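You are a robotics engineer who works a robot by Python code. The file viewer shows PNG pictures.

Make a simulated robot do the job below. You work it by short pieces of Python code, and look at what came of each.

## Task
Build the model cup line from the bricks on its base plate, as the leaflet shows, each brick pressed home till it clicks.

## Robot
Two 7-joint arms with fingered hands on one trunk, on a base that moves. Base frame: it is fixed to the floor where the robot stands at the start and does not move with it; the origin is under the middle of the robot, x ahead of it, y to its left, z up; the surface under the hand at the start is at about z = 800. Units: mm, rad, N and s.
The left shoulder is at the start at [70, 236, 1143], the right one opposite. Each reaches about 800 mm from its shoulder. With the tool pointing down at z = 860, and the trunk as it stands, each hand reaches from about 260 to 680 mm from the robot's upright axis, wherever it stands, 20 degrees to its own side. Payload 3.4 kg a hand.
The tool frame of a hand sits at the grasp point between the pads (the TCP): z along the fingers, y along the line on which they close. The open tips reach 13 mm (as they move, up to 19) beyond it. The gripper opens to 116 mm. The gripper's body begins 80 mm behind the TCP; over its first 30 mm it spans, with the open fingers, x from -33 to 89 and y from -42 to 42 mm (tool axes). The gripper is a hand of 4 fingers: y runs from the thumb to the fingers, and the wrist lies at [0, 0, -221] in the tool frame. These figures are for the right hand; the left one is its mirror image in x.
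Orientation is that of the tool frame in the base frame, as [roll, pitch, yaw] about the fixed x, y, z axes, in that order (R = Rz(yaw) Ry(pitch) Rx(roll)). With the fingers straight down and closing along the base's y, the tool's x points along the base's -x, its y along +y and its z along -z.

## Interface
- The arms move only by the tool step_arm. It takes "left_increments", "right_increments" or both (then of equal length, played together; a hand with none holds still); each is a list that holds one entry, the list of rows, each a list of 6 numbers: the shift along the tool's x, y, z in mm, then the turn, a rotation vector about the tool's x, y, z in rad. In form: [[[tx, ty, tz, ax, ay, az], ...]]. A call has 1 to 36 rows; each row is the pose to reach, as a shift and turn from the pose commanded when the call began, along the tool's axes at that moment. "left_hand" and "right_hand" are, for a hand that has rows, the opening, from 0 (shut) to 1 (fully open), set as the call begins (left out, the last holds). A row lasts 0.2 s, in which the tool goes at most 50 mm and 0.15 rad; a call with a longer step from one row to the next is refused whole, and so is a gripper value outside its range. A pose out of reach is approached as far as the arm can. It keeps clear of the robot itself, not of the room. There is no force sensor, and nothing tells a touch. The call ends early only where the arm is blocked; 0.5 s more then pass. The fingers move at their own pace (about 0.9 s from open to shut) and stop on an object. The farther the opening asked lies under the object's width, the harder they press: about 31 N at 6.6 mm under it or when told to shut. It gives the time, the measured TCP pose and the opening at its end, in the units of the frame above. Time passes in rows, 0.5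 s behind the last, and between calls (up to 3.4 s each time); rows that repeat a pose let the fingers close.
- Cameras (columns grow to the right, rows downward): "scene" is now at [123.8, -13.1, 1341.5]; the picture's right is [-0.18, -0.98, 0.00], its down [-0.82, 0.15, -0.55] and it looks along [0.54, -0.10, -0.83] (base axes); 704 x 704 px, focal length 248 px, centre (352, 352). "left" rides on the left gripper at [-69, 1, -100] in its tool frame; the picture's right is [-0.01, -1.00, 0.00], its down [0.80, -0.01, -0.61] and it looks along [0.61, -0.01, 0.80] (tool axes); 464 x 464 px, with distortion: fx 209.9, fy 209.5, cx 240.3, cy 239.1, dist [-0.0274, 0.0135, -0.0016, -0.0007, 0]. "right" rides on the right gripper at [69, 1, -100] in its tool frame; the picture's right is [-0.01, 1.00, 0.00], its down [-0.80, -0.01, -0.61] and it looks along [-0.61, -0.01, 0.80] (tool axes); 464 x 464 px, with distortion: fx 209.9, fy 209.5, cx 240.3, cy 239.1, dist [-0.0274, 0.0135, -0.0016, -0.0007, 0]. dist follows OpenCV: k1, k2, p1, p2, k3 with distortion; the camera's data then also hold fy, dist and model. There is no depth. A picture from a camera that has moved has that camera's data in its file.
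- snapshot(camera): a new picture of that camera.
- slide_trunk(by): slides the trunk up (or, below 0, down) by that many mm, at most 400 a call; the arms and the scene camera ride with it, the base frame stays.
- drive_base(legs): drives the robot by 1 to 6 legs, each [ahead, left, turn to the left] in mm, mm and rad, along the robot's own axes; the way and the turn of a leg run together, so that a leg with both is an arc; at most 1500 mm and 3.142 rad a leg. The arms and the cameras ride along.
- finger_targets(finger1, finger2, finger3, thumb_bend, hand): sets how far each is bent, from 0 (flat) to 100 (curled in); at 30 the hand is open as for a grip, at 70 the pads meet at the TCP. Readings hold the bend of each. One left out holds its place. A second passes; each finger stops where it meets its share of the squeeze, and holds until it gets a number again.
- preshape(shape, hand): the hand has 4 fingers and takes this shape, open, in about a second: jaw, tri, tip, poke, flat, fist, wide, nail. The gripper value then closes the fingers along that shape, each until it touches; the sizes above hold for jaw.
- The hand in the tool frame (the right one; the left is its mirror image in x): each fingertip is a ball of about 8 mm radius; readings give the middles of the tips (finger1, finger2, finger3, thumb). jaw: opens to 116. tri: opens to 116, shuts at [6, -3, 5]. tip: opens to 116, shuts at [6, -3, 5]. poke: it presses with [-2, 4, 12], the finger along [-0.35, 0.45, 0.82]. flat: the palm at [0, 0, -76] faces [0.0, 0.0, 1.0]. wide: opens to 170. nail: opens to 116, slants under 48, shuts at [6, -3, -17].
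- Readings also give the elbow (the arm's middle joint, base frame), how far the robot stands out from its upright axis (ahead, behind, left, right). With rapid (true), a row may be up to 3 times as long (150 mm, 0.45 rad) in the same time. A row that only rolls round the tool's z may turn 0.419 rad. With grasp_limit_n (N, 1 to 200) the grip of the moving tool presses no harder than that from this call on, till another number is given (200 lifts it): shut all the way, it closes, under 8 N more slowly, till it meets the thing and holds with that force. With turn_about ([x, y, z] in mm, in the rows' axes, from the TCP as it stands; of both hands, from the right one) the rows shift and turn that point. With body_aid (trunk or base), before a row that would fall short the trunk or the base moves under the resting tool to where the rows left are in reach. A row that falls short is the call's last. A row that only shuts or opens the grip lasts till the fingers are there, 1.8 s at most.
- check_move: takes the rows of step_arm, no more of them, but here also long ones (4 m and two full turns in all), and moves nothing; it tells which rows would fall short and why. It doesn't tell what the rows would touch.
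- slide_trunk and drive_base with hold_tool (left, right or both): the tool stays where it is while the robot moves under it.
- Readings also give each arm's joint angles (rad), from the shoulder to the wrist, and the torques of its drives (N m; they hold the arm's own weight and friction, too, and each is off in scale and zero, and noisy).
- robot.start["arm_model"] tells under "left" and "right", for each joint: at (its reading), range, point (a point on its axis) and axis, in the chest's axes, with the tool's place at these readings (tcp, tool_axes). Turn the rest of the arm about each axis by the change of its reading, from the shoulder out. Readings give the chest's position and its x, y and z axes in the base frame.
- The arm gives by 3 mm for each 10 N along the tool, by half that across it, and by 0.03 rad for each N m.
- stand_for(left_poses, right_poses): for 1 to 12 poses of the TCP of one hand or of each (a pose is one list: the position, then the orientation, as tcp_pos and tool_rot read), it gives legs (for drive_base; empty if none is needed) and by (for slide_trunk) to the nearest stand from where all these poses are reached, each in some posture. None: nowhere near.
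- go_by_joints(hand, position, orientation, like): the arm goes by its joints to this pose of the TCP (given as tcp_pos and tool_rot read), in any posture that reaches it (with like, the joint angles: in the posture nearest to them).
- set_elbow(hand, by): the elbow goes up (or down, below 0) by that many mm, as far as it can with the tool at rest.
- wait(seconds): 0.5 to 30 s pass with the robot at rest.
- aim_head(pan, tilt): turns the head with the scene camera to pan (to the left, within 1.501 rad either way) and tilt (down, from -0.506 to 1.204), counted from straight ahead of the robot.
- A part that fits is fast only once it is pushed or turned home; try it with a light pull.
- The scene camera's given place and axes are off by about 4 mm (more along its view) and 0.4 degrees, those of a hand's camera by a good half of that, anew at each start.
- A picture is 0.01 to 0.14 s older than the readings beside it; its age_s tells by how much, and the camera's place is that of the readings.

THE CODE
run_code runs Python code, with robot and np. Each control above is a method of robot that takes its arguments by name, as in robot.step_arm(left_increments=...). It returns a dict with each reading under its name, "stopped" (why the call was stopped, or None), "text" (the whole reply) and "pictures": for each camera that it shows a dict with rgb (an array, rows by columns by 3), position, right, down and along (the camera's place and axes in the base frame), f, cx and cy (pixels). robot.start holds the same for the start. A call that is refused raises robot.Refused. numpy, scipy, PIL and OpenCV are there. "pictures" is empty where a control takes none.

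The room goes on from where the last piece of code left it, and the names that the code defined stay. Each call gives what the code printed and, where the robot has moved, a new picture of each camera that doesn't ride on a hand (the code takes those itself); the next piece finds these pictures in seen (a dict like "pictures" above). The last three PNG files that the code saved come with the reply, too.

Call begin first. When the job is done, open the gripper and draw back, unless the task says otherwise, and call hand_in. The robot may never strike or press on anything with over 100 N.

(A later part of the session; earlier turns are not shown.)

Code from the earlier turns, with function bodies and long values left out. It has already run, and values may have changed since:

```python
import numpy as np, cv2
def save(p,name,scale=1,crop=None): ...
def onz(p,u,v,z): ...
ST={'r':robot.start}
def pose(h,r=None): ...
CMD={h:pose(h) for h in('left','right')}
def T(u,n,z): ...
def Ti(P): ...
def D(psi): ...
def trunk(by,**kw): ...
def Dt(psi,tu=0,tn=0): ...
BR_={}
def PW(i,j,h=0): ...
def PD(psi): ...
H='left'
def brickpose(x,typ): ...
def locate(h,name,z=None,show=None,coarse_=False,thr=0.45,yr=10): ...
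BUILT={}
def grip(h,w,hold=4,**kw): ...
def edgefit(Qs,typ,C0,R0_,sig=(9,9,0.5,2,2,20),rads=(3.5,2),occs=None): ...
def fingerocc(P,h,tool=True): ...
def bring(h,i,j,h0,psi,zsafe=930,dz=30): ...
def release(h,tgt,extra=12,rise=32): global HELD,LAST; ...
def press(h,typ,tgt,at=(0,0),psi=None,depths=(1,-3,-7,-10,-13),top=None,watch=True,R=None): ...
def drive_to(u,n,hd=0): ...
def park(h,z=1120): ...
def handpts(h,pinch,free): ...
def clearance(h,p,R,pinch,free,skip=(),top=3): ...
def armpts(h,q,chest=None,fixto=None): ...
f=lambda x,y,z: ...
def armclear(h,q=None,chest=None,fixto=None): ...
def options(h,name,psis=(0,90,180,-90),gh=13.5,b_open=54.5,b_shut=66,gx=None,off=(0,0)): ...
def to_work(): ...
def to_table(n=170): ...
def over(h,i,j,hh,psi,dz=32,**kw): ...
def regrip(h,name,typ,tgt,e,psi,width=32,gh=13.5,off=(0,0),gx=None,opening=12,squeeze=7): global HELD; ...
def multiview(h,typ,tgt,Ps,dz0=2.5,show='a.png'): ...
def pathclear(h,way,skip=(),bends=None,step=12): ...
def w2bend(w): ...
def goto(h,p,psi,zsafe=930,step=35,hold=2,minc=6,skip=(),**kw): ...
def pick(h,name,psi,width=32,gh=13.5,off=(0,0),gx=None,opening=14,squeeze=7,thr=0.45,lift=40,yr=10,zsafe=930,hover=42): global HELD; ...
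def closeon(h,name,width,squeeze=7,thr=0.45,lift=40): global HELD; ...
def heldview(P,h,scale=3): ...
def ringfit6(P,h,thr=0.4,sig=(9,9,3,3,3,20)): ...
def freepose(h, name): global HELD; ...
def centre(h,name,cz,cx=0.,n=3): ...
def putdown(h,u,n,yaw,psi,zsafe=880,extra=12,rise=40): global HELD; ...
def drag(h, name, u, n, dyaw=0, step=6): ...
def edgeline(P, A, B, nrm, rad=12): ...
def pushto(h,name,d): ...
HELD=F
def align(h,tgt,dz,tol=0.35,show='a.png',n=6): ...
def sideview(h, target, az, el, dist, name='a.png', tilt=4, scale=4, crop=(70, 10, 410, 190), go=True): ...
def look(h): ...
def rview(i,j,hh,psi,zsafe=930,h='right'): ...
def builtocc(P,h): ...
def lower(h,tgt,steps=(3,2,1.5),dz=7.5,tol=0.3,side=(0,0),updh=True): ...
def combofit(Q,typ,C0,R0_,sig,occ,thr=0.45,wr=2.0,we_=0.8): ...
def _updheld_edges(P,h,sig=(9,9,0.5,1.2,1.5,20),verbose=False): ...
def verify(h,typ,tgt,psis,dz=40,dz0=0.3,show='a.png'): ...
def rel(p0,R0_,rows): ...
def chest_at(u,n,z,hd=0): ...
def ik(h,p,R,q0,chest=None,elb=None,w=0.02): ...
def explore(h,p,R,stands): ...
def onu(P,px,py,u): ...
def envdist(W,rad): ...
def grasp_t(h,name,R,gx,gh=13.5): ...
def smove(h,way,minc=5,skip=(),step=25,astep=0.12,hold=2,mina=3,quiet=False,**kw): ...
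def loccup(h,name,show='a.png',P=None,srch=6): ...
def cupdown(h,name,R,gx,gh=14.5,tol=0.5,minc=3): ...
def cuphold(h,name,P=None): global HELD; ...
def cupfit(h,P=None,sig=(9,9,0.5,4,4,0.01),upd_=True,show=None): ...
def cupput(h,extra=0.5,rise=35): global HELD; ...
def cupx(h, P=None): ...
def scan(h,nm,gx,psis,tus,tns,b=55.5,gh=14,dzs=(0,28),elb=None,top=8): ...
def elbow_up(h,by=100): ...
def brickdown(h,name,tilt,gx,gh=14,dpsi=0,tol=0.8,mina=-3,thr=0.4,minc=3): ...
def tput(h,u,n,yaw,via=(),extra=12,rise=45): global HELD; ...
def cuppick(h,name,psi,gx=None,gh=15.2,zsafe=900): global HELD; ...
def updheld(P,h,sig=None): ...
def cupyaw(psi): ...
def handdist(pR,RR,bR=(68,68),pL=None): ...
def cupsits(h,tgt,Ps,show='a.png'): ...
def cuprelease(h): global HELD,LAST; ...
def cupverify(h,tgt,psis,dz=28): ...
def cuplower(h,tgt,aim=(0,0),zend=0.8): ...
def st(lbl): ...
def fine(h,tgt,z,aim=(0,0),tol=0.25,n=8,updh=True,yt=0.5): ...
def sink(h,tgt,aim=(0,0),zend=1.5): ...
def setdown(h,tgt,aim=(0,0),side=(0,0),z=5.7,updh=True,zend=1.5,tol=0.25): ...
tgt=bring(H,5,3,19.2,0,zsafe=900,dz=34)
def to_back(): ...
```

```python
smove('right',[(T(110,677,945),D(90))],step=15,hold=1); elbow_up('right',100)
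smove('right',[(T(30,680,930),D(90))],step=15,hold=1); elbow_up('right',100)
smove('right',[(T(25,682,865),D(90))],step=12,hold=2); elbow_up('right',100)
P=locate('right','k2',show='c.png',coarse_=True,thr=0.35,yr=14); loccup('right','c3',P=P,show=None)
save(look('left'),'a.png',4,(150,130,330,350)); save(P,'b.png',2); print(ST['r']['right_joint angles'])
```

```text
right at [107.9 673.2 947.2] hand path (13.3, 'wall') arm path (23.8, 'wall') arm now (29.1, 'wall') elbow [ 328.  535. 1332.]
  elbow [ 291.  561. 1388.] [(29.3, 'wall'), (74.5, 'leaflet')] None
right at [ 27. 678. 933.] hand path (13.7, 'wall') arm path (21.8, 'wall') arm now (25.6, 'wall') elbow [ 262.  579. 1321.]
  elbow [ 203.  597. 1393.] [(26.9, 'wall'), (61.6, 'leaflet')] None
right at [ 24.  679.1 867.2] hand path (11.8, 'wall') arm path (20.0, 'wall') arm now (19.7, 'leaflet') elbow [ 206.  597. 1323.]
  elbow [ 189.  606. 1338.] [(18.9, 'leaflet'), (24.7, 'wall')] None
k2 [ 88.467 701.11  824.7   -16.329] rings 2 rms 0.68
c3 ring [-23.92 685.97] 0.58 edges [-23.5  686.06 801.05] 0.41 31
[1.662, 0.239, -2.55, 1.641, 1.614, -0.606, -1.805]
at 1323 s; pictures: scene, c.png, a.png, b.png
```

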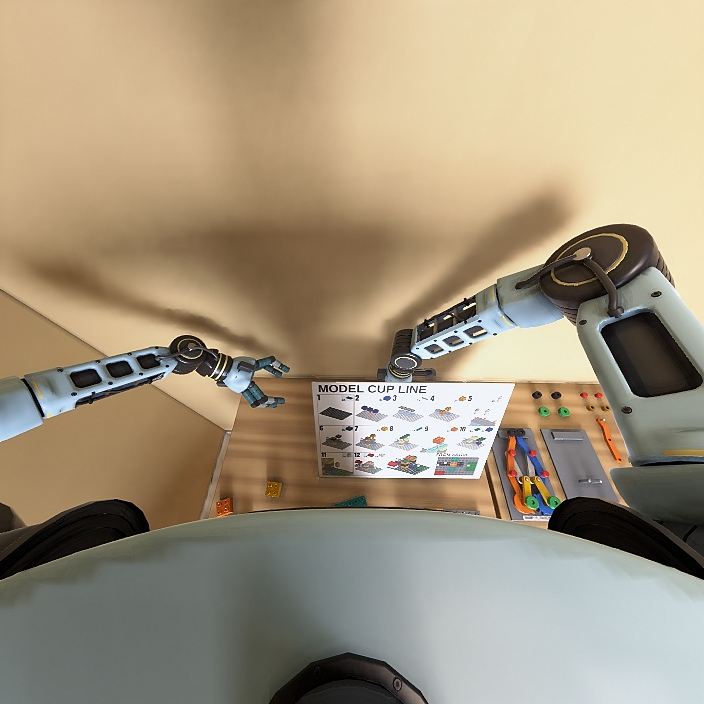

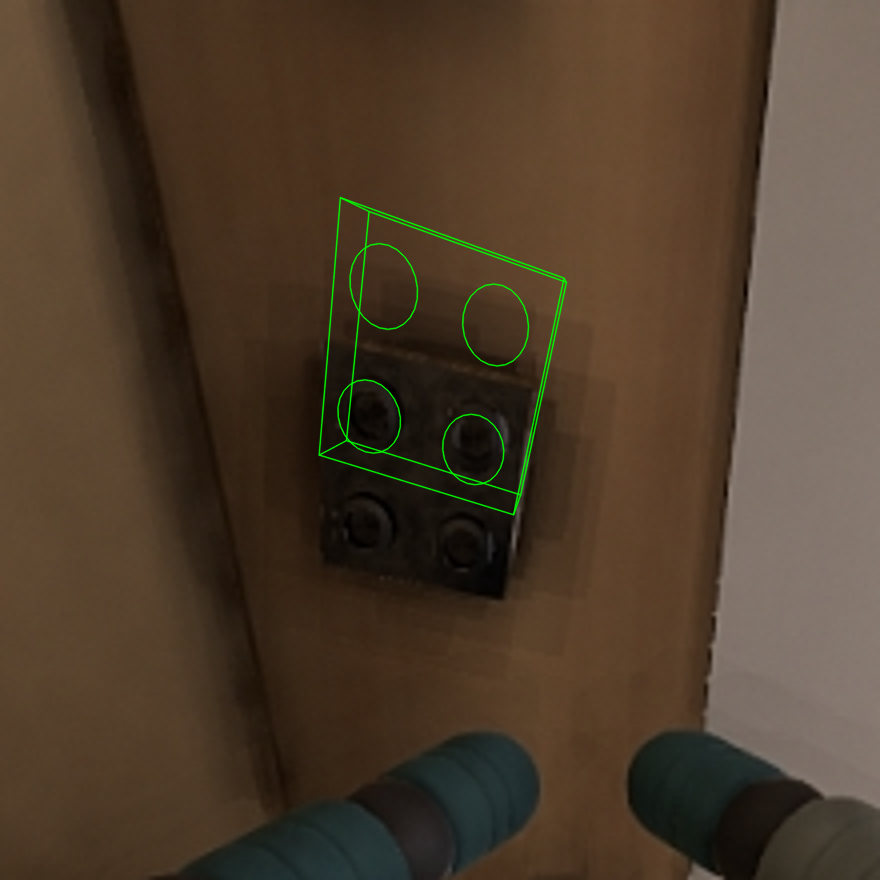

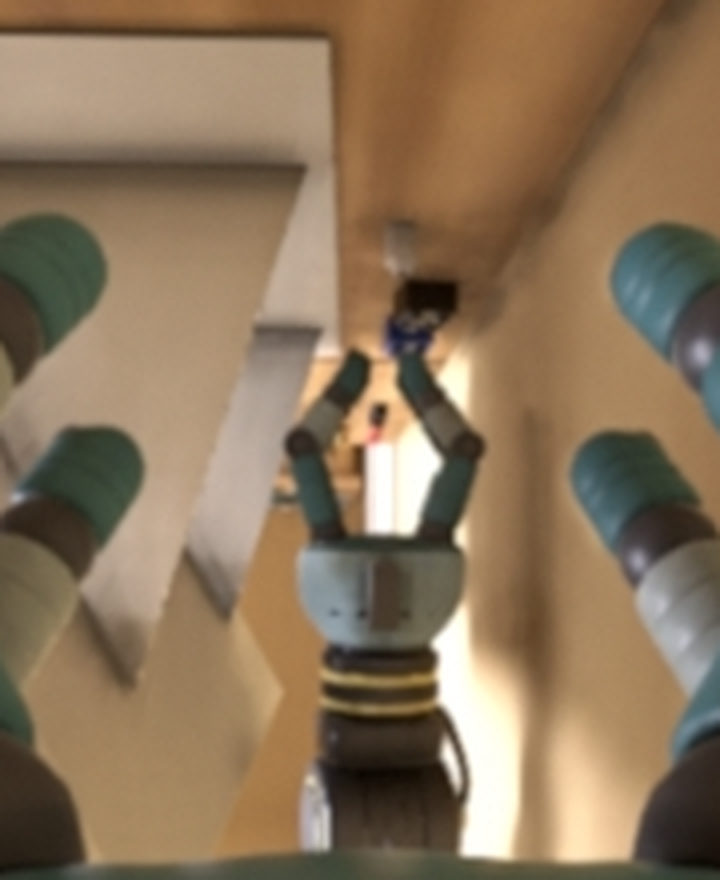

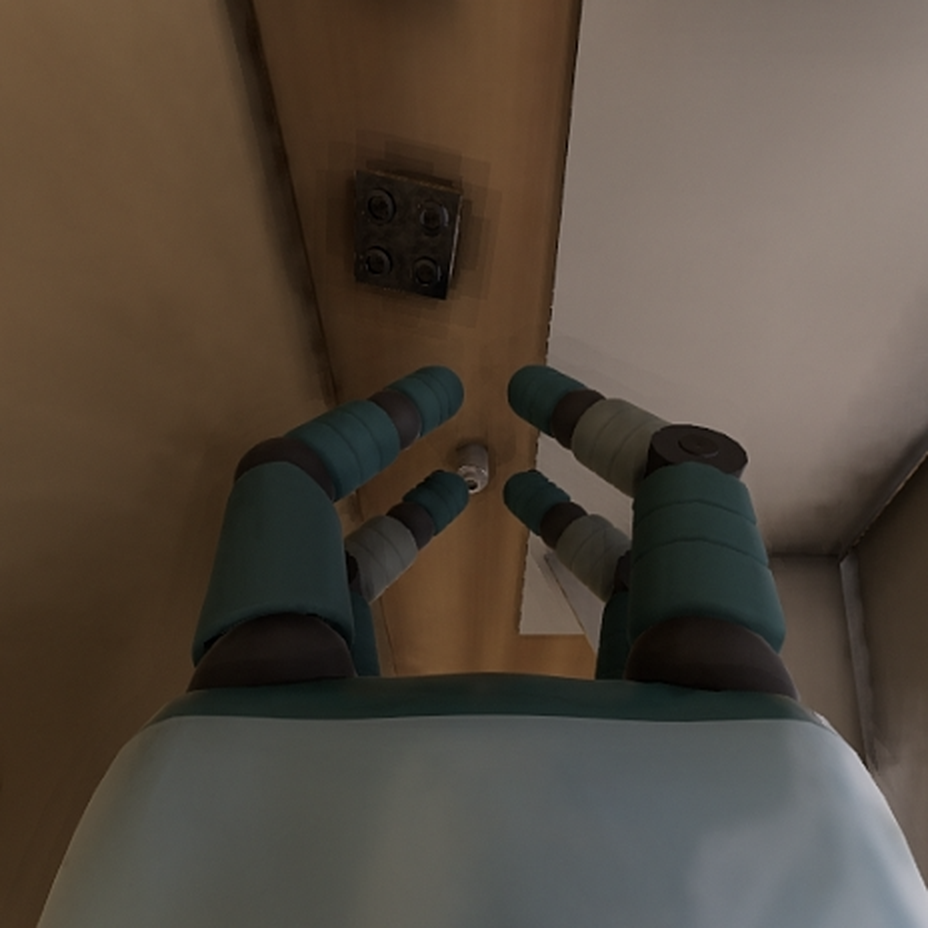

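```python
g=Ti(onz(P,404/2,238/2,824.7)); BR_['k2']=('22',np.array([g[0],g[1],824.7,-10.])); P=locate('right','k2',show='c.png',coarse_=True,thr=0.3,yr=8)
x=BR_['k2'][1]; yaw=x[3]
way=[(T(25,682,848),D(90)),(T(25,683,846),D(60)),(T(25,684,846),D(30)),(T(25,686,846),D(0)),(T(25,686,846),D(yaw))]
for p_,R_2 in way: print(clearance('right',p_,R_2,66,66,()))
smove('right',way,step=10,astep=0.09,hold=2,minc=6); elbow_up('right',100)
save(look('left'),'a.png',4,(150,130,330,350))
```

```text
k2 [ 73.403 704.926 824.7   -13.408] rings 4 rms 0.77
[(11.8, 'wall'), (13.1, 'k2'), (20.6, 'c3')]
[(7.4, 'wall'), (11.0, 'k2'), (16.0, 'c3')]
[(14.6, 'wall'), (17.5, 'c3'), (18.0, 'k2')]
[(12.5, 'wall'), (16.2, 'k2'), (25.6, 'c3')]
[(12.9, 'k2'), (13.4, 'wall'), (21.3, 'c3')]
right at [ 23.8 682.4 848.7] hand path (7.4, 'wall') arm path (16.0, 'wall') arm now (18.6, 'leaflet') elbow [ 243.  575. 1254.]
  elbow [ 181.  603. 1319.] [(19.2, 'leaflet'), (21.2, 'wall')] None
at 1330 s; pictures: scene, c.png, a.png
```

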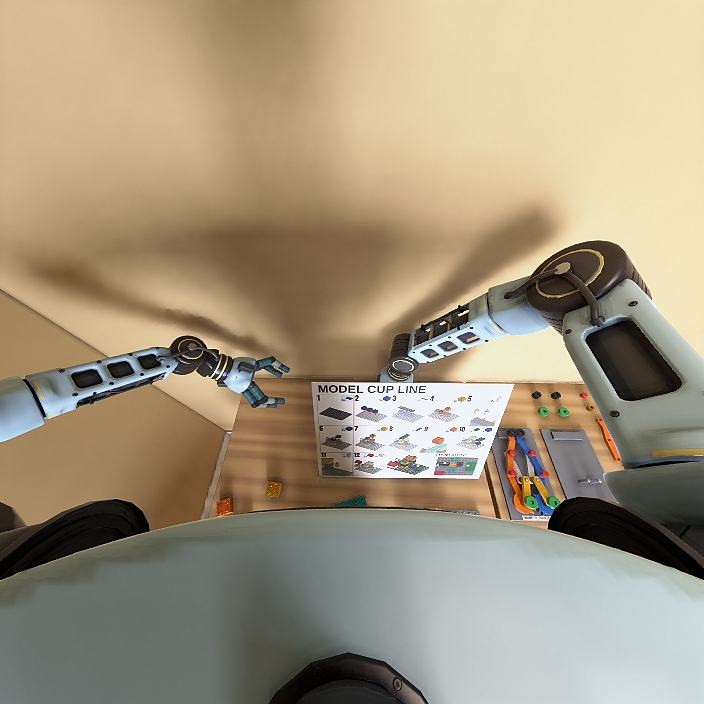

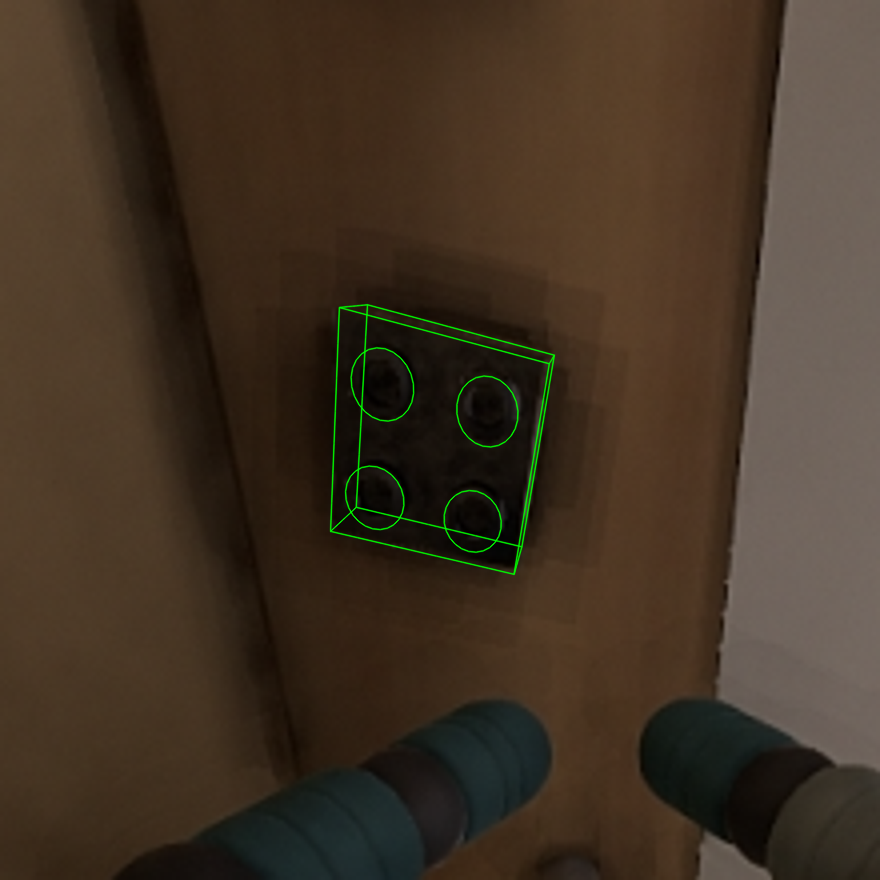

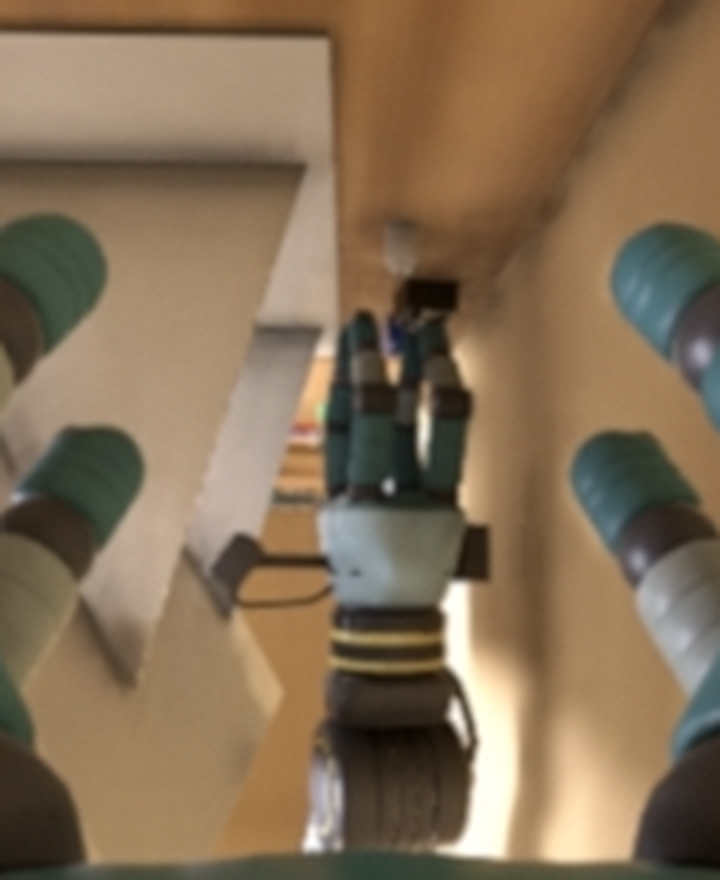

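```python
R=Dt(yaw,1,0); p=grasp_t('right','k2',R,-19,14); bias=CMD['right'][0]-pose('right')[0]; print(bias)
smove('right',[(p+bias*0.5+[0,0,28],R)],step=8,hold=3,grip=44/116); elbow_up('right',100)
k2old=BR_['k2'][1].copy(); P=locate('right','k2',show='c.png',coarse_=True,thr=0.3,yr=4)
C,Rb=brickpose(BR_['k2'][1],'22'); C2,R2,x,rms,n=edgefit(P,'22',C,Rb,(9,9,0.3,0.1,0.1,10),occs=[fingerocc(P,'right',False)]); print(Ti(C2),x,rms,n)
```

```text
[ 3.231 -2.46  -1.9  ]
right at [ 69.1 685.2 848.1] hand path (8.4, 'k2') arm path (16.4, 'wall') arm now (19.2, 'leaflet') elbow [ 237.  589. 1309.]
  elbow [ 233.  592. 1311.] [(19.5, 'leaflet'), (20.3, 'wall')] None
k2 [ 74.549 704.946 824.7   -12.023] rings 4 rms 0.14
[ 74.488 705.331 801.002] [-0.139  0.364  0.002 -0.    -0.     0.301] 0.06308786130503649 12
at 1332 s; pictures: scene, c.png
```

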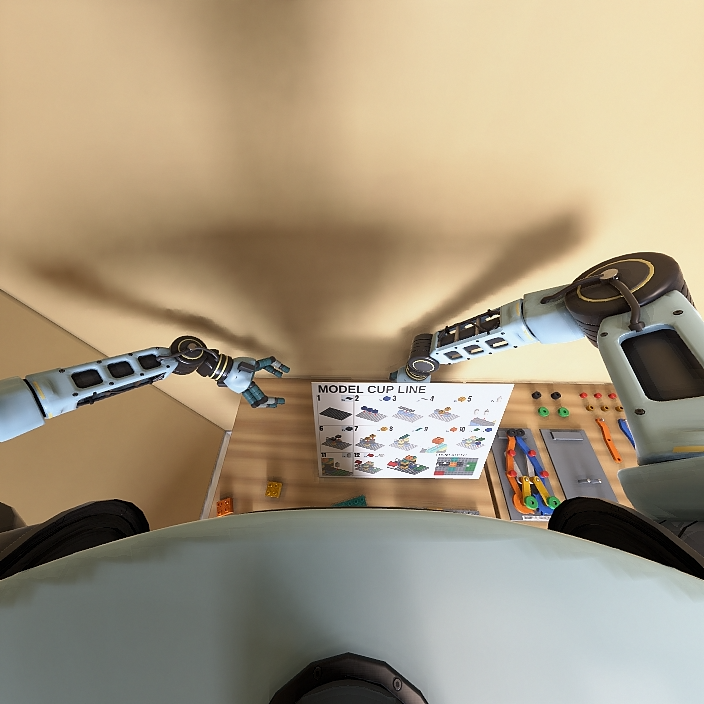

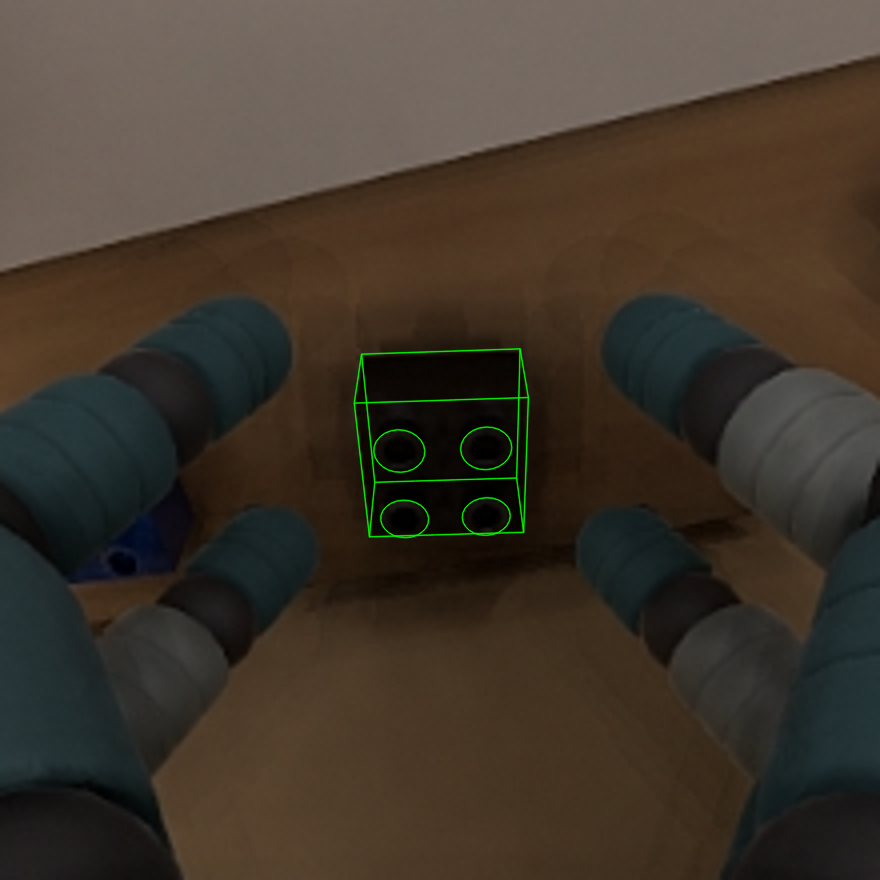

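```python
P=brickdown('right','k2',(0.5,0),-19,thr=0.3); save(look('left'),'c.png',4,(150,130,330,350))
closeon('right','k2',32,lift=26,thr=0.3); print(ST['r']['right_fingertips'],ST['r']['right_bend'])
```

```text
right at [ 69.9 685.1 832.9] hand path (9.9, 'wall') arm path (14.0, 'wall') arm now (16.6, 'leaflet') elbow [ 245.  585. 1289.]
  elbow [ 215.  592. 1308.] [(19.4, 'leaflet'), (20.1, 'wall')] None
k2 [ 74.125 703.914 824.7   -11.993] rings 4 rms 0.19
right at [ 70.  687.2 824.1] hand path (9.8, 'wall') arm path (14.0, 'wall') arm now (16.6, 'leaflet') elbow [ 229.  591. 1294.]
k2 [ 73.504 706.055 824.7   -12.014] rings 4 rms 0.28
right at [ 70.4 686.  819.6] hand path (9.5, 'wall') arm path (13.8, 'wall') arm now (13.3, 'leaflet') elbow [ 236.  585. 1280.]
k2 [ 74.678 704.816 824.7   -11.577] rings 4 rms 0.19
  off [-0.2 -0.5 -0.2]
grip 34 -> 33.5 [[18.9, 25.2, 4.5], [-19.5, 25.7, 4.8], [-19.8, -25.9, 4.4], [18.5, -23.9, 5.2]] z 819.6
grip 25 -> 25.8 [[18.5, 20.4, 3.4], [-19.0, 21.7, 4.7], [-19.0, -21.6, 5.3], [19.6, -20.5, 4.0]] z 819.8
k2 [ 74.513 704.933 824.7   -11.658] rings 4 rms 0.2
in hand [-19.081  -0.303  18.971]
lifted [-19.415   0.048  18.967]
[[18.5, 20.4, 3.4], [-19.0, 21.7, 4.7], [-19.0, -21.6, 5.3], [19.6, -20.5, 4.0]] [62.0, 61.0, 61.0, 61.0]
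at 1343 s; pictures: scene, a.png, c.png, b.png
```

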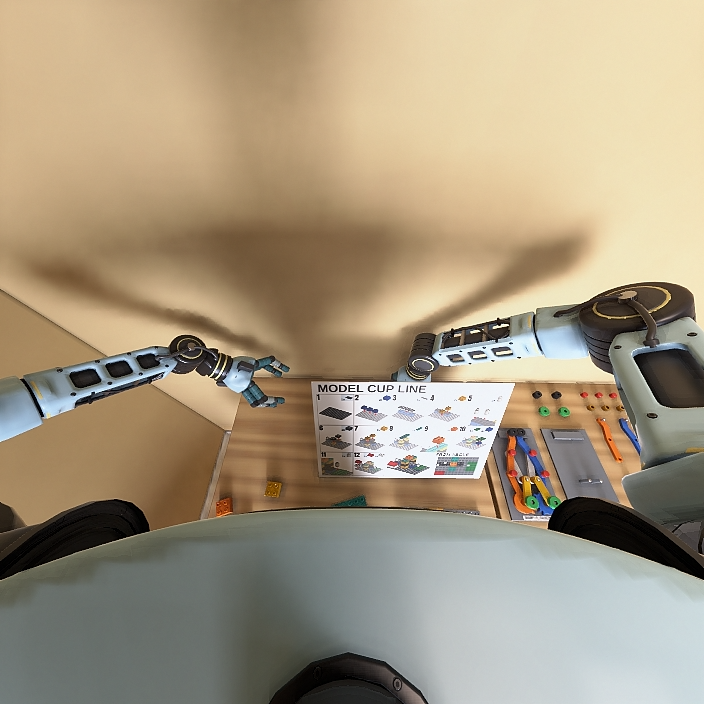

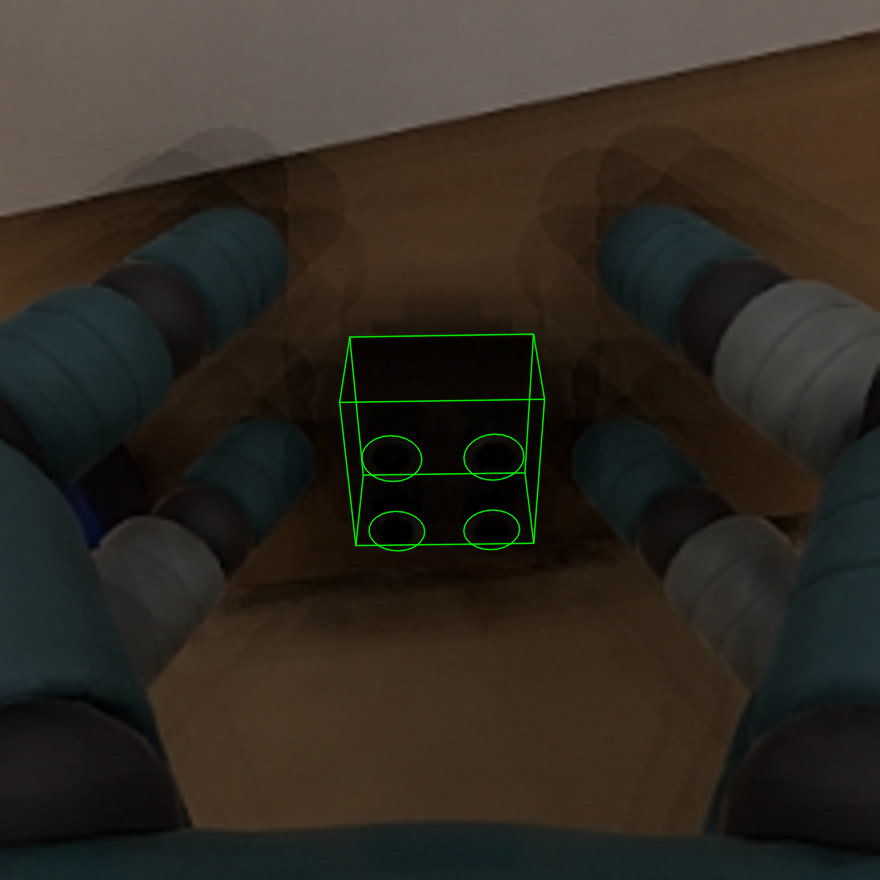

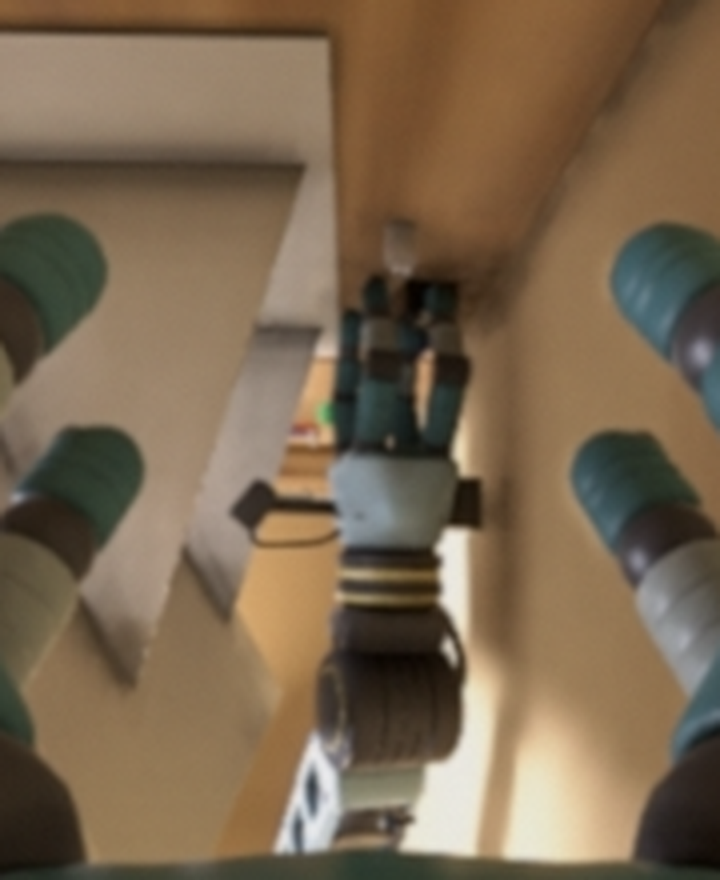

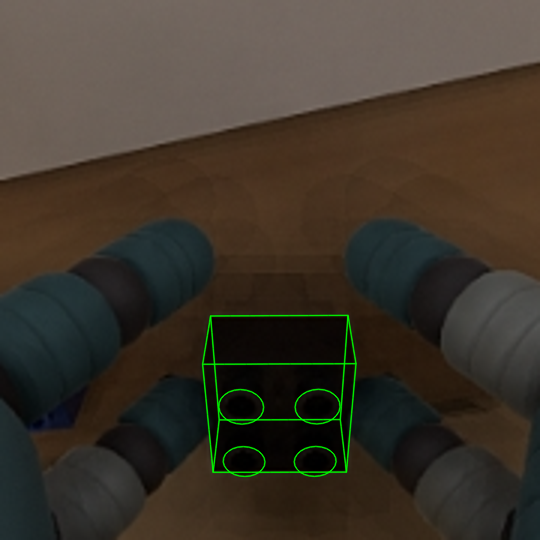

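```python
def exit_corridor():
    R=CMD['right'][1]; elbow_up('right',100)
    smove('right',[(T(36,685,849),R)],step=10,hold=1); elbow_up('right',100)
    smove('right',[(T(36,685,849),D(0)),(T(36,681,850),D(30))],step=10,astep=0.09,hold=0,minc=5); elbow_up('right',100)
    smove('right',[(T(36,677,853),D(60)),(T(36,678,865),D(90))],step=10,astep=0.09,hold=0,minc=5); elbow_up('right',100)
    smove('right',[(T(36,676,945),D(90))],step=14,hold=0)
    smove('right',[(T(160,675,950),D(90)),(T(300,670,960),D(90))],step=16,hold=0)
    smove('right',[(T(330,630,1050),D(60)),(T(310,540,1100),D(30))],step=30,hold=1)
    updheld(look('right'),'right'); print(HELD['c'])
exit_corridor()
```

```text
elbow [ 224.  594. 1316.] [(17.4, 'wall'), (22.6, 'leaflet')] None
right at [ 35.2 682.  851.6] hand path (10.4, 'wall') arm path (16.1, 'wall') arm now (17.0, 'leaflet') elbow [ 219.  596. 1304.]
  elbow [ 194.  603. 1323.] [(16.8, 'leaflet'), (23.4, 'wall')] None
right at [ 35.1 677.2 852.2] hand path (13.3, 'wall') arm path (16.8, 'wall') arm now (15.1, 'leaflet') elbow [ 246.  577. 1269.]
  elbow [ 194.  601. 1324.] [(15.3, 'leaflet'), (24.9, 'wall')] None
right at [ 35.2 675.9 867.3] hand path (8.8, 'wall') arm path (15.7, 'leaflet') arm now (16.9, 'leaflet') elbow [ 251.  576. 1282.]
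  elbow [ 198.  604. 1338.] [(16.8, 'leaflet'), (26.7, 'wall')] None
right at [ 36.3 672.5 947. ] hand path (12.3, 'wall') arm path (24.3, 'wall') arm now (30.4, 'wall') elbow [ 271.  576. 1337.]
right at [299.4 667.8 961.8] hand path (12.5, 'wall') arm path (25.6, 'wall') arm now (35.6, 'wall') elbow [ 404.  415. 1325.]
right at [ 309.   536.9 1101.9] hand path (16.2, 'wall') arm path (42.9, 'wall') arm now (167.7, 'wall') elbow [ 398.  243. 1308.]
[-19.32   -0.208  18.858]
at 1363 s; pictures: scene
```

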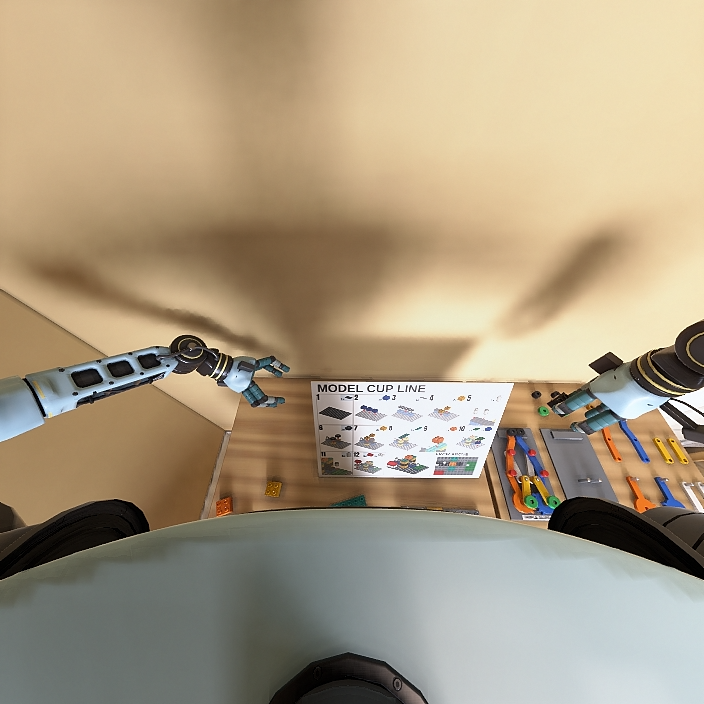

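```python
def leave_back():
    smove('left',[(T(-330,640,1010),Dt(90,0,-20)),(T(-430,570,1090),D(90))],step=35,quiet=True,grip=44/116)
    drive_to(-100,40); trunk(1250-ST['r']['chest position'][2])
def right_home():
    smove('right',[(T(-100,340,930),D(90)),(T(150,380,950),D(60)),(T(260,380,1020),D(30))],step=40,hold=0,quiet=True)
    smove('right',[(T(230,360,1060),D(0))],step=40,hold=0,quiet=True)
leave_back(); print(Ti(CMD['right'][0]))
P=tput('right',-215,390,90,via=[T(150,350,950),T(-100,370,930)]); right_home()
```

```text
robot u,n [-99.  36.] heading 0.1 None
   chest [-99.   38.5   0.1]
chest [69.1, 81.0, 1248.7] None
[ 306.071  308.51  1014.3  ]
  held [-19.36   0.21  18.98] x [-0.5  0.1  0.1  0.5  0.2 -0.   0.1] rms 0.21 3
tool z [-0.007  0.001 -1.   ] psi 90 [(22.1, 'teal'), (31.4, 'y4'), (35.7, 'leaflet')]
right at [-196.   391.8  839.7] hand path (26.5, 'teal') arm path (144.9, 'leaflet') arm now (143.8, 'leaflet') elbow [  90.  366. 1171.]
grip 44 -> 44.1 [[18.7, 30.7, 4.2], [-19.3, 29.8, 4.4], [-18.3, -27.8, 3.8], [18.5, -29.4, 3.7]] z 818.5
k2 [-215.004  390.753  824.7     89.783] rings 4 rms 0.16
at 1388 s; pictures: scene, a.png
```

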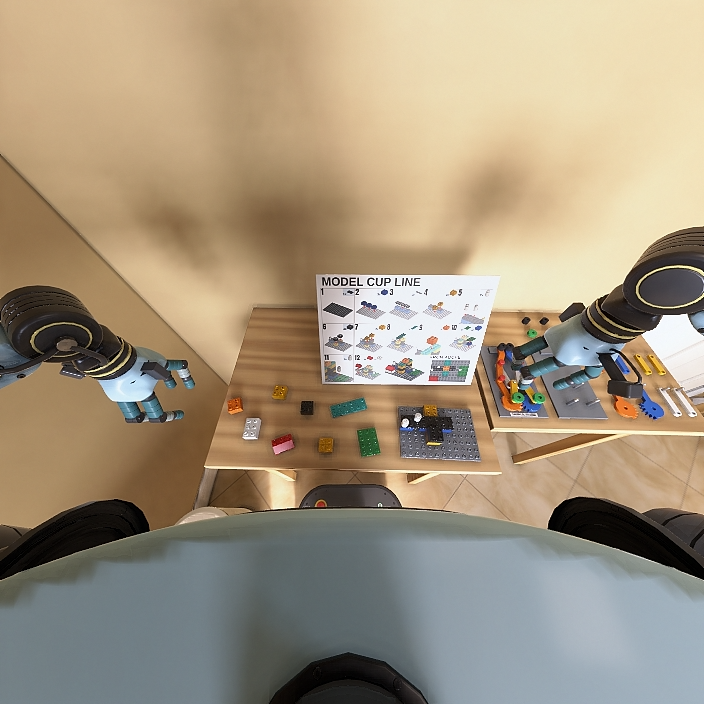

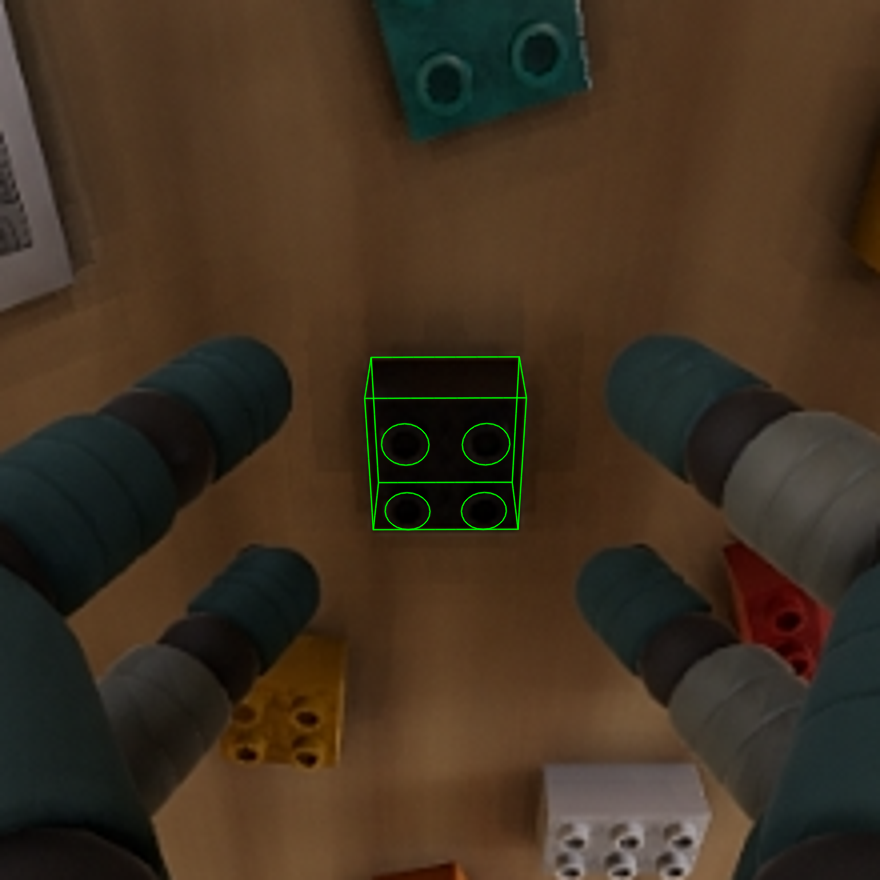

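```python
drive_to(22,5); BR_['k2'][1][3]-=90
options(H,'k2')
goto('left',T(-230,380,920),0,zsafe=920,quiet=True,hold=0)
pick(H,'k2',0,zsafe=890,thr=0.35)
goto('left',T(-100,370,905),90,zsafe=900,quiet=True,hold=1); updheld(look(H),H); print(HELD['c'])
tgt=bring(H,5,7,19.2,180,zsafe=905,dz=36)
```

```text
robot u,n [22.  6.] heading 0.2 None
   chest [22.4  6.4  0.1]
0 0 [(19.9, 'teal'), (22.7, 'red'), (27.8, 'y3')] [(24.4, 'red')]
90 90 [(22.8, 'teal'), (31.3, 'y4'), (34.7, 'leaflet')] [(15.7, 'teal')]
180 180 [(16.7, 'y3'), (19.9, 'teal'), (28.3, 'leaflet')] [(24.8, 'teal')]
-90 -90 [(16.4, 'y3'), (22.7, 'red'), (45.1, 'leaflet')] [(18.3, 'y3')]
left at [421.1  77.5 862. ] err [-1.3 -0.   0.5] rot err [ 0.003 -0.001  0.003] w 45.8
k2 [-213.774  390.118  824.7     -0.364] rings 4 rms 0.17
k2 [-213.656  390.982  824.7     -0.322] rings 4 rms 0.06
  off [-2.388  1.938 -0.7  ] 0.28
k2 [-213.943  390.387  824.7     -0.365] rings 4 rms 0.08
  off [0.747 0.142 0.2  ] -0.27
k2 [-213.149  389.392  824.7     -0.432] rings 4 rms 0.19
  off [ 0.061 -0.558  0.7  ] -0.34
grip 34 -> 33.2 [[-19.5, 27.0, 5.0], [18.6, 24.9, 5.0], [19.4, -25.3, 4.9], [-18.5, -25.1, 4.3]] z 820.2
grip 25 -> 26.9 [[-19.1, 22.6, 4.9], [19.4, 17.3, 4.1], [18.2, -19.9, 4.4], [-17.8, -21.8, 4.8]] z 820.3
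k2 [-214.164  389.111  824.7     -1.102] rings 4 rms 0.2
in hand [-18.981   0.287  18.936]
  held [-18.52   0.44  19.09] x [-0.2 -0.4  0.2 -0.5  0.2 -0.2  0. ] rms 0.16 4
lifted [-18.515   0.442  19.093]
[-18.497   0.423  19.274]
(5, 7, 19.2, 180) clearance [(6.0, 'c2'), (7.4, 'kplate'), (7.5, 'y2')]
  path clearance (19.4, 'c2', array([108., 397., 882.]))
left at [ 337.7 -235.4  884. ] err [ 0.5 -0.3  2.1] rot err [ 0.003 -0.002 -0.   ] w 27.0
  plate [122.6 328.  807.9] -3.31 studs 39 / 78 rms 0.26
  brick-target [-2.16  1.94 37.2 ] rot [1.7 0.1 0.1] lag z 2.1
at 1415 s; pictures: scene, b.png, a.png
```

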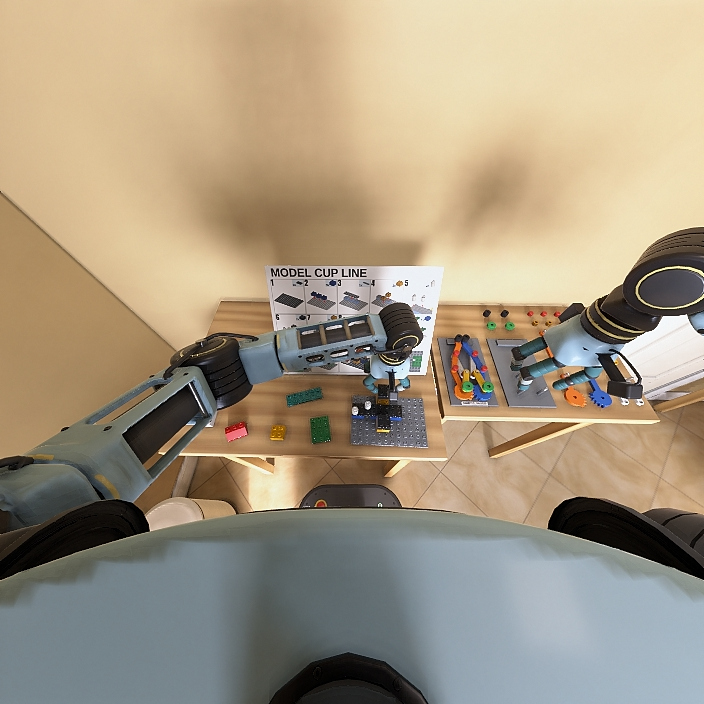

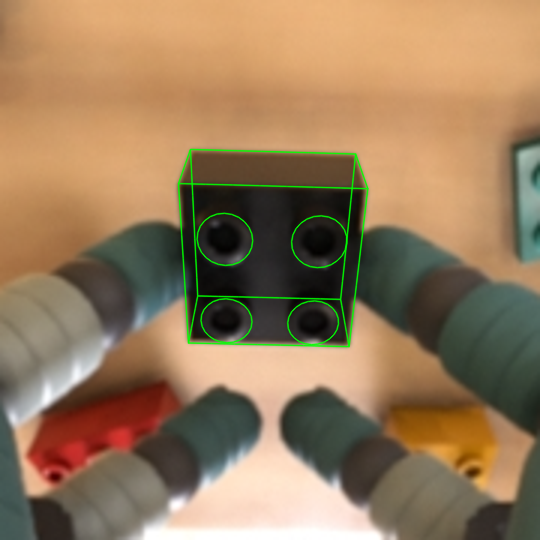

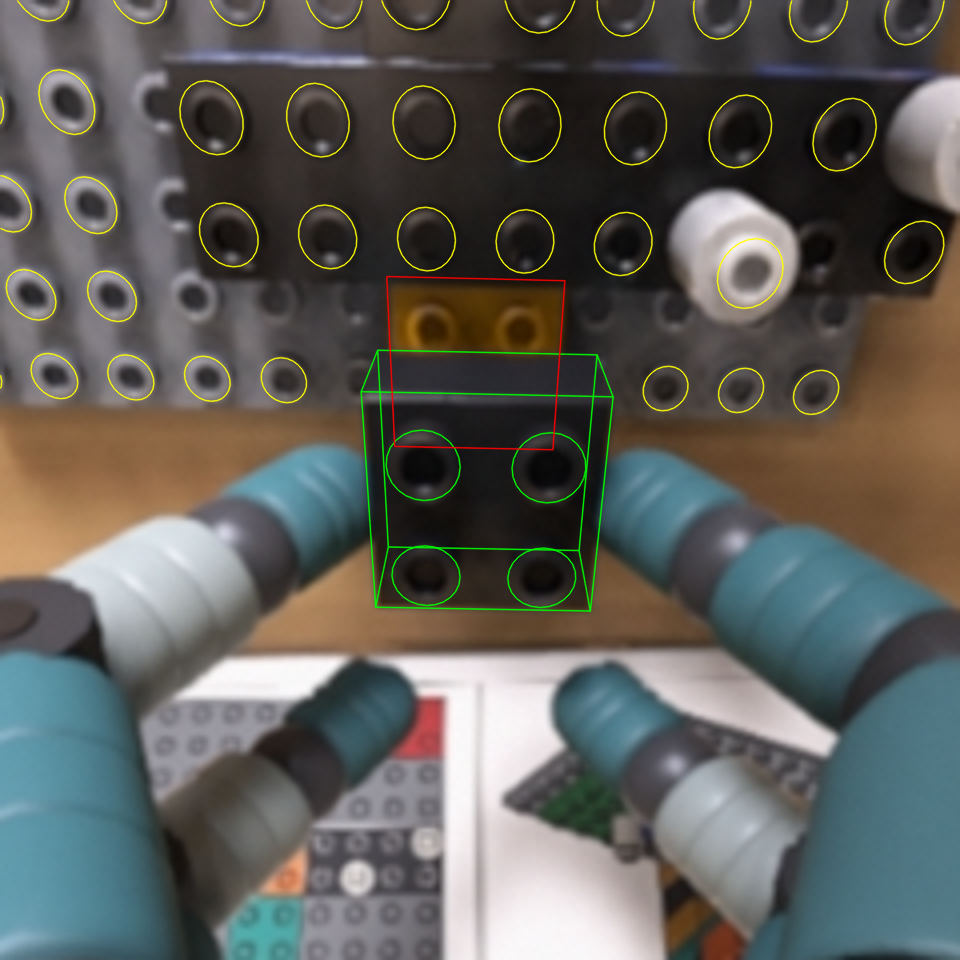

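```python
e=setdown(H,tgt,aim=(0,0.15),side=(0,2)); print(HELD['c'])
e,x,P1=release(H,tgt,rise=38); over(H,5,7,38.4,50,dz=40,hold=3); P2=look(H); multiview(H,'22',tgt,[P1,P2])
```

```text
brick-target [-2.15  1.96 37.2 ] rot [1.6 0.1 0.1] lag z 2.1
  brick-target [ 0.96  1.55 10.71] rot [ 1.5 -0.2  0.4] lag z 2.1
  brick-target [0.79 1.34 9.1 ] rot [ 0.9  0.1 -0.2] lag z 1.4
  brick-target [-0.4   2.1   9.46] rot [ 0.8 -0.1  0.3] lag z 1.4
  brick-target [-0.4   2.33  9.42] rot [ 1.3 -0.1  0.4] lag z 1.4
  held [-18.59   0.53  19.32] x [-0.2 -0.6 -0.  -2.3  0.  -0.1 -0. ] rms 0.24 4
  brick-target [-0.28  2.65  6.78] rot [2.2 0.2 0.2] lag z 2.1
  held [-19.18   0.41  19.21] x [ 0.1  0.1  0.1 -0.8  0.3  0.2  0.3] rms 0.23 4
  brick-target [-0.38  1.03  6.27] rot [ 0.6 -0.1  0.4] lag z 2.4
  brick-target [-0.37  1.06  6.24] rot [ 0.7 -0.1  0.3] lag z 2.4
  brick-target [0.58 0.98 5.61] rot [ 0.8 -0.6  0.3] lag z 1.8
  brick-target [0.04 0.32 5.33] rot [1.  0.3 0.1] lag z 1.0
  brick-target [0.04 0.32 5.34] rot [1.  0.3 0.1] lag z 1.0
  brick-target [0.05 0.3  4.71] rot [0.9 0.3 0.1] lag z 2.9
  brick-target [-0.01  0.27  3.09] rot [0.9 0.3 0.1] lag z 1.8
  brick-target [-0.17  0.26  2.72] rot [0.9 0.3 0.1] lag z 2.5
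  brick-target [-0.22  0.21  1.79] rot [0.9 0.3 0.1] lag z 2.6
[-19.071   0.43   19.282]
grip 44 -> 43.3 [[-19.5, 29.8, 5.2], [19.4, 29.3, 4.2], [19.3, -28.7, 4.2], [-17.6, -29.5, 5.4]] z 846.9
  sits [-0.47  1.16  2.07] rot [-2.4 -0.8  0.2] rms 0.21 40 ring heights [3.0, 2.9, 2.8, 2.7] studs 44
  path clearance (19.2, 'c2', array([123., 363., 886.]))
  views 2 edges [-0.41  0.12  2.92] rot [-0.1  0.4 -0.5] rms 0.45 | rings [-0.33 -0.1   3.04] [3.0, 3.1]
at 1442 s; pictures: scene, b.png, a.png
```

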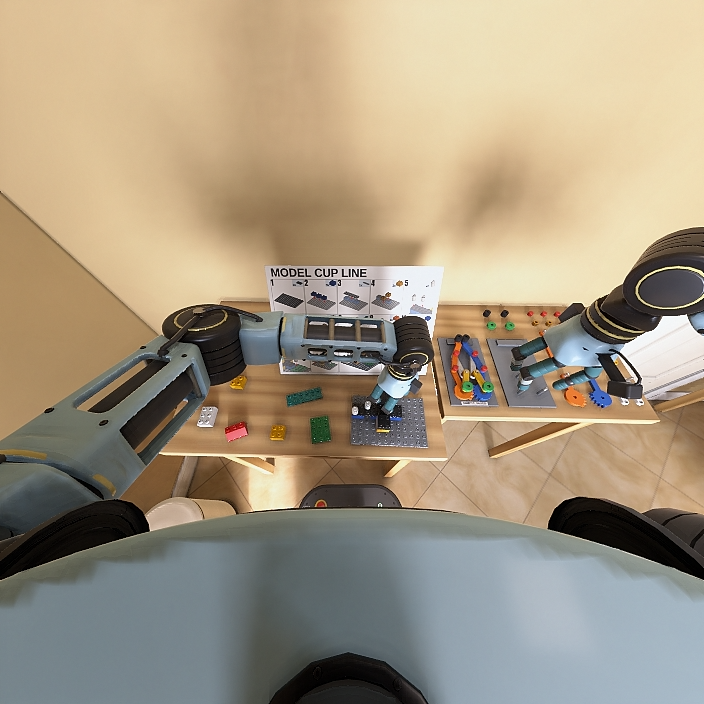

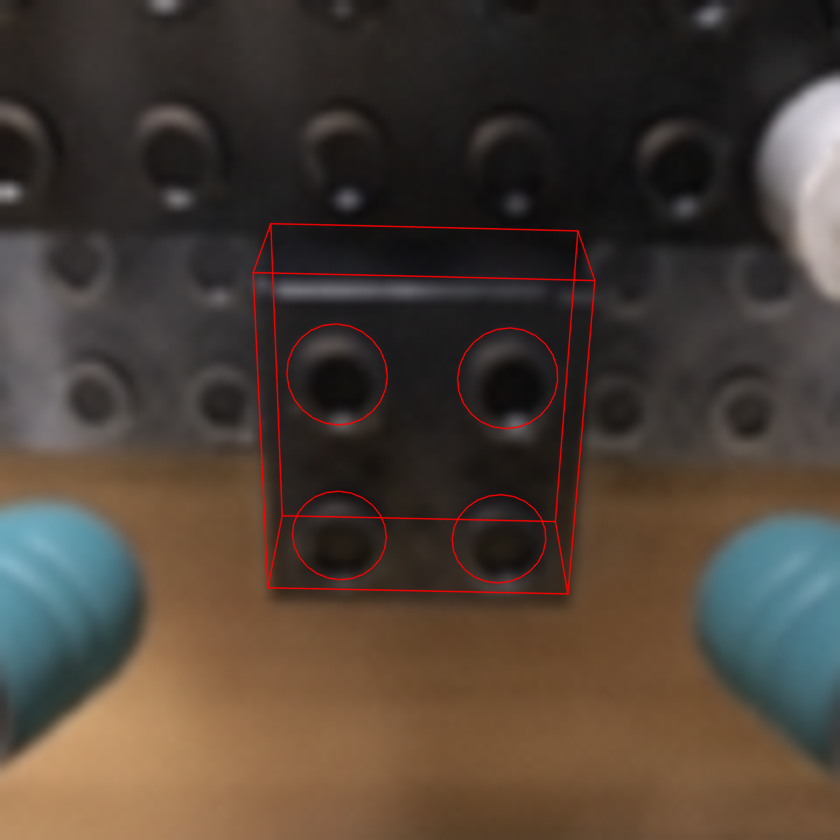

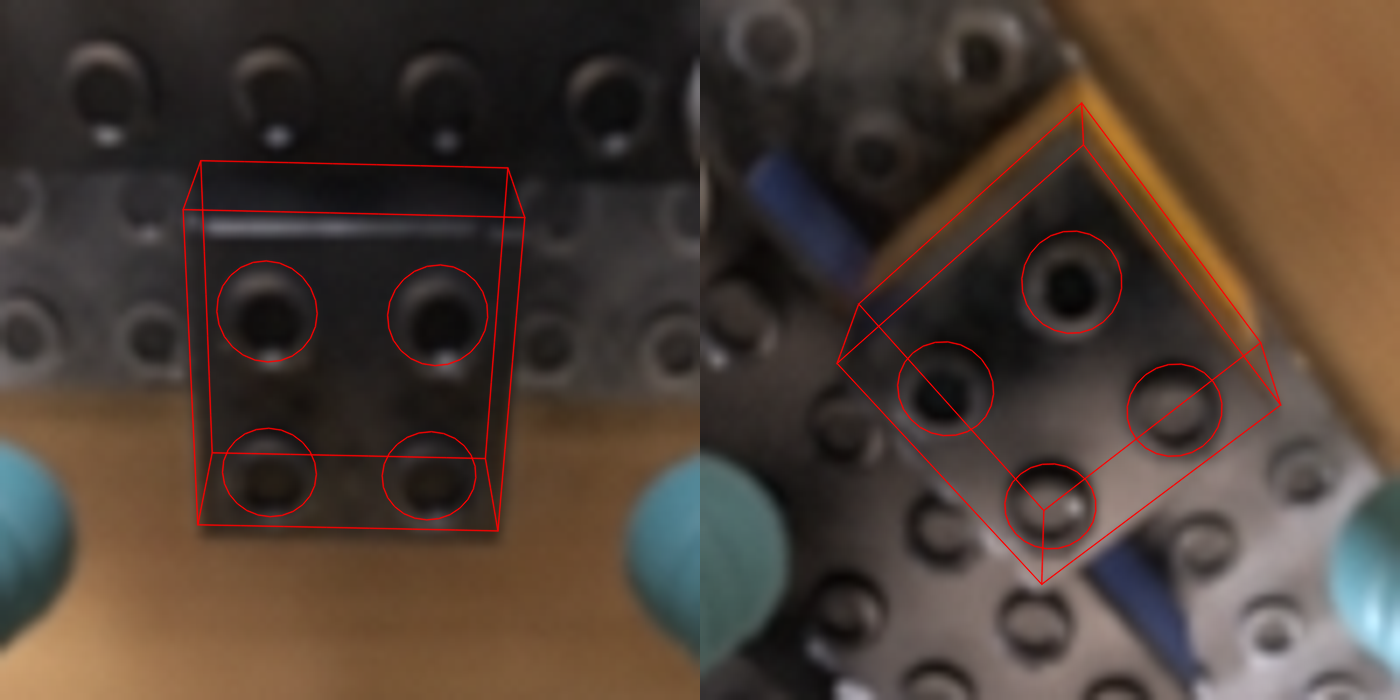

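```python
over(H,5,7,38.4,90,dz=40); print(clearance(H,PW(5,7,38.4+13)-PD(90)@[-19,0,0],PD(90),70,70,('k2','y2'))); press(H,'22',tgt,psi=90,watch=False); grip(H,50,hold=3); verify(H,'22',tgt,(60,180),dz=42)
```

```text
[(10.2, 'kplate'), (16.1, 'b2'), (16.1, 'b3')]
 press 1 z-z0 4.1 [10.04, -2.59, 5.06, 2.27] [0.5 1.5]
 press -3 z-z0 1.8 [9.77, -1.35, 3.52, 1.3] [-0.2 -0.3]
 press -7 z-z0 -0.3 [7.02, -1.78, 1.56, 1.58] [1.3 0.4]
 press -10 z-z0 -0.5 [5.65, -1.66, 0.78, 0.9] [ 0.1 -1.2]
 press -13 z-z0 -0.9 [3.07, -0.63, -1.22, 0.05] [ 0.2 -1.5]
grip 50 -> 48.7 [[-18.9, 31.9, 4.9], [18.7, 32.9, 5.7], [19.0, -31.5, 5.0], [-19.8, -32.5, 5.0]] z 880.6
  views 2 edges [-0.12  0.16  0.22] rot [ 0.5 -0.9 -0.1] rms 0.23 | rings [-0.34 -0.03 -0.11] [-0.3, 0.1]
at 1461 s; pictures: scene, a.png
```

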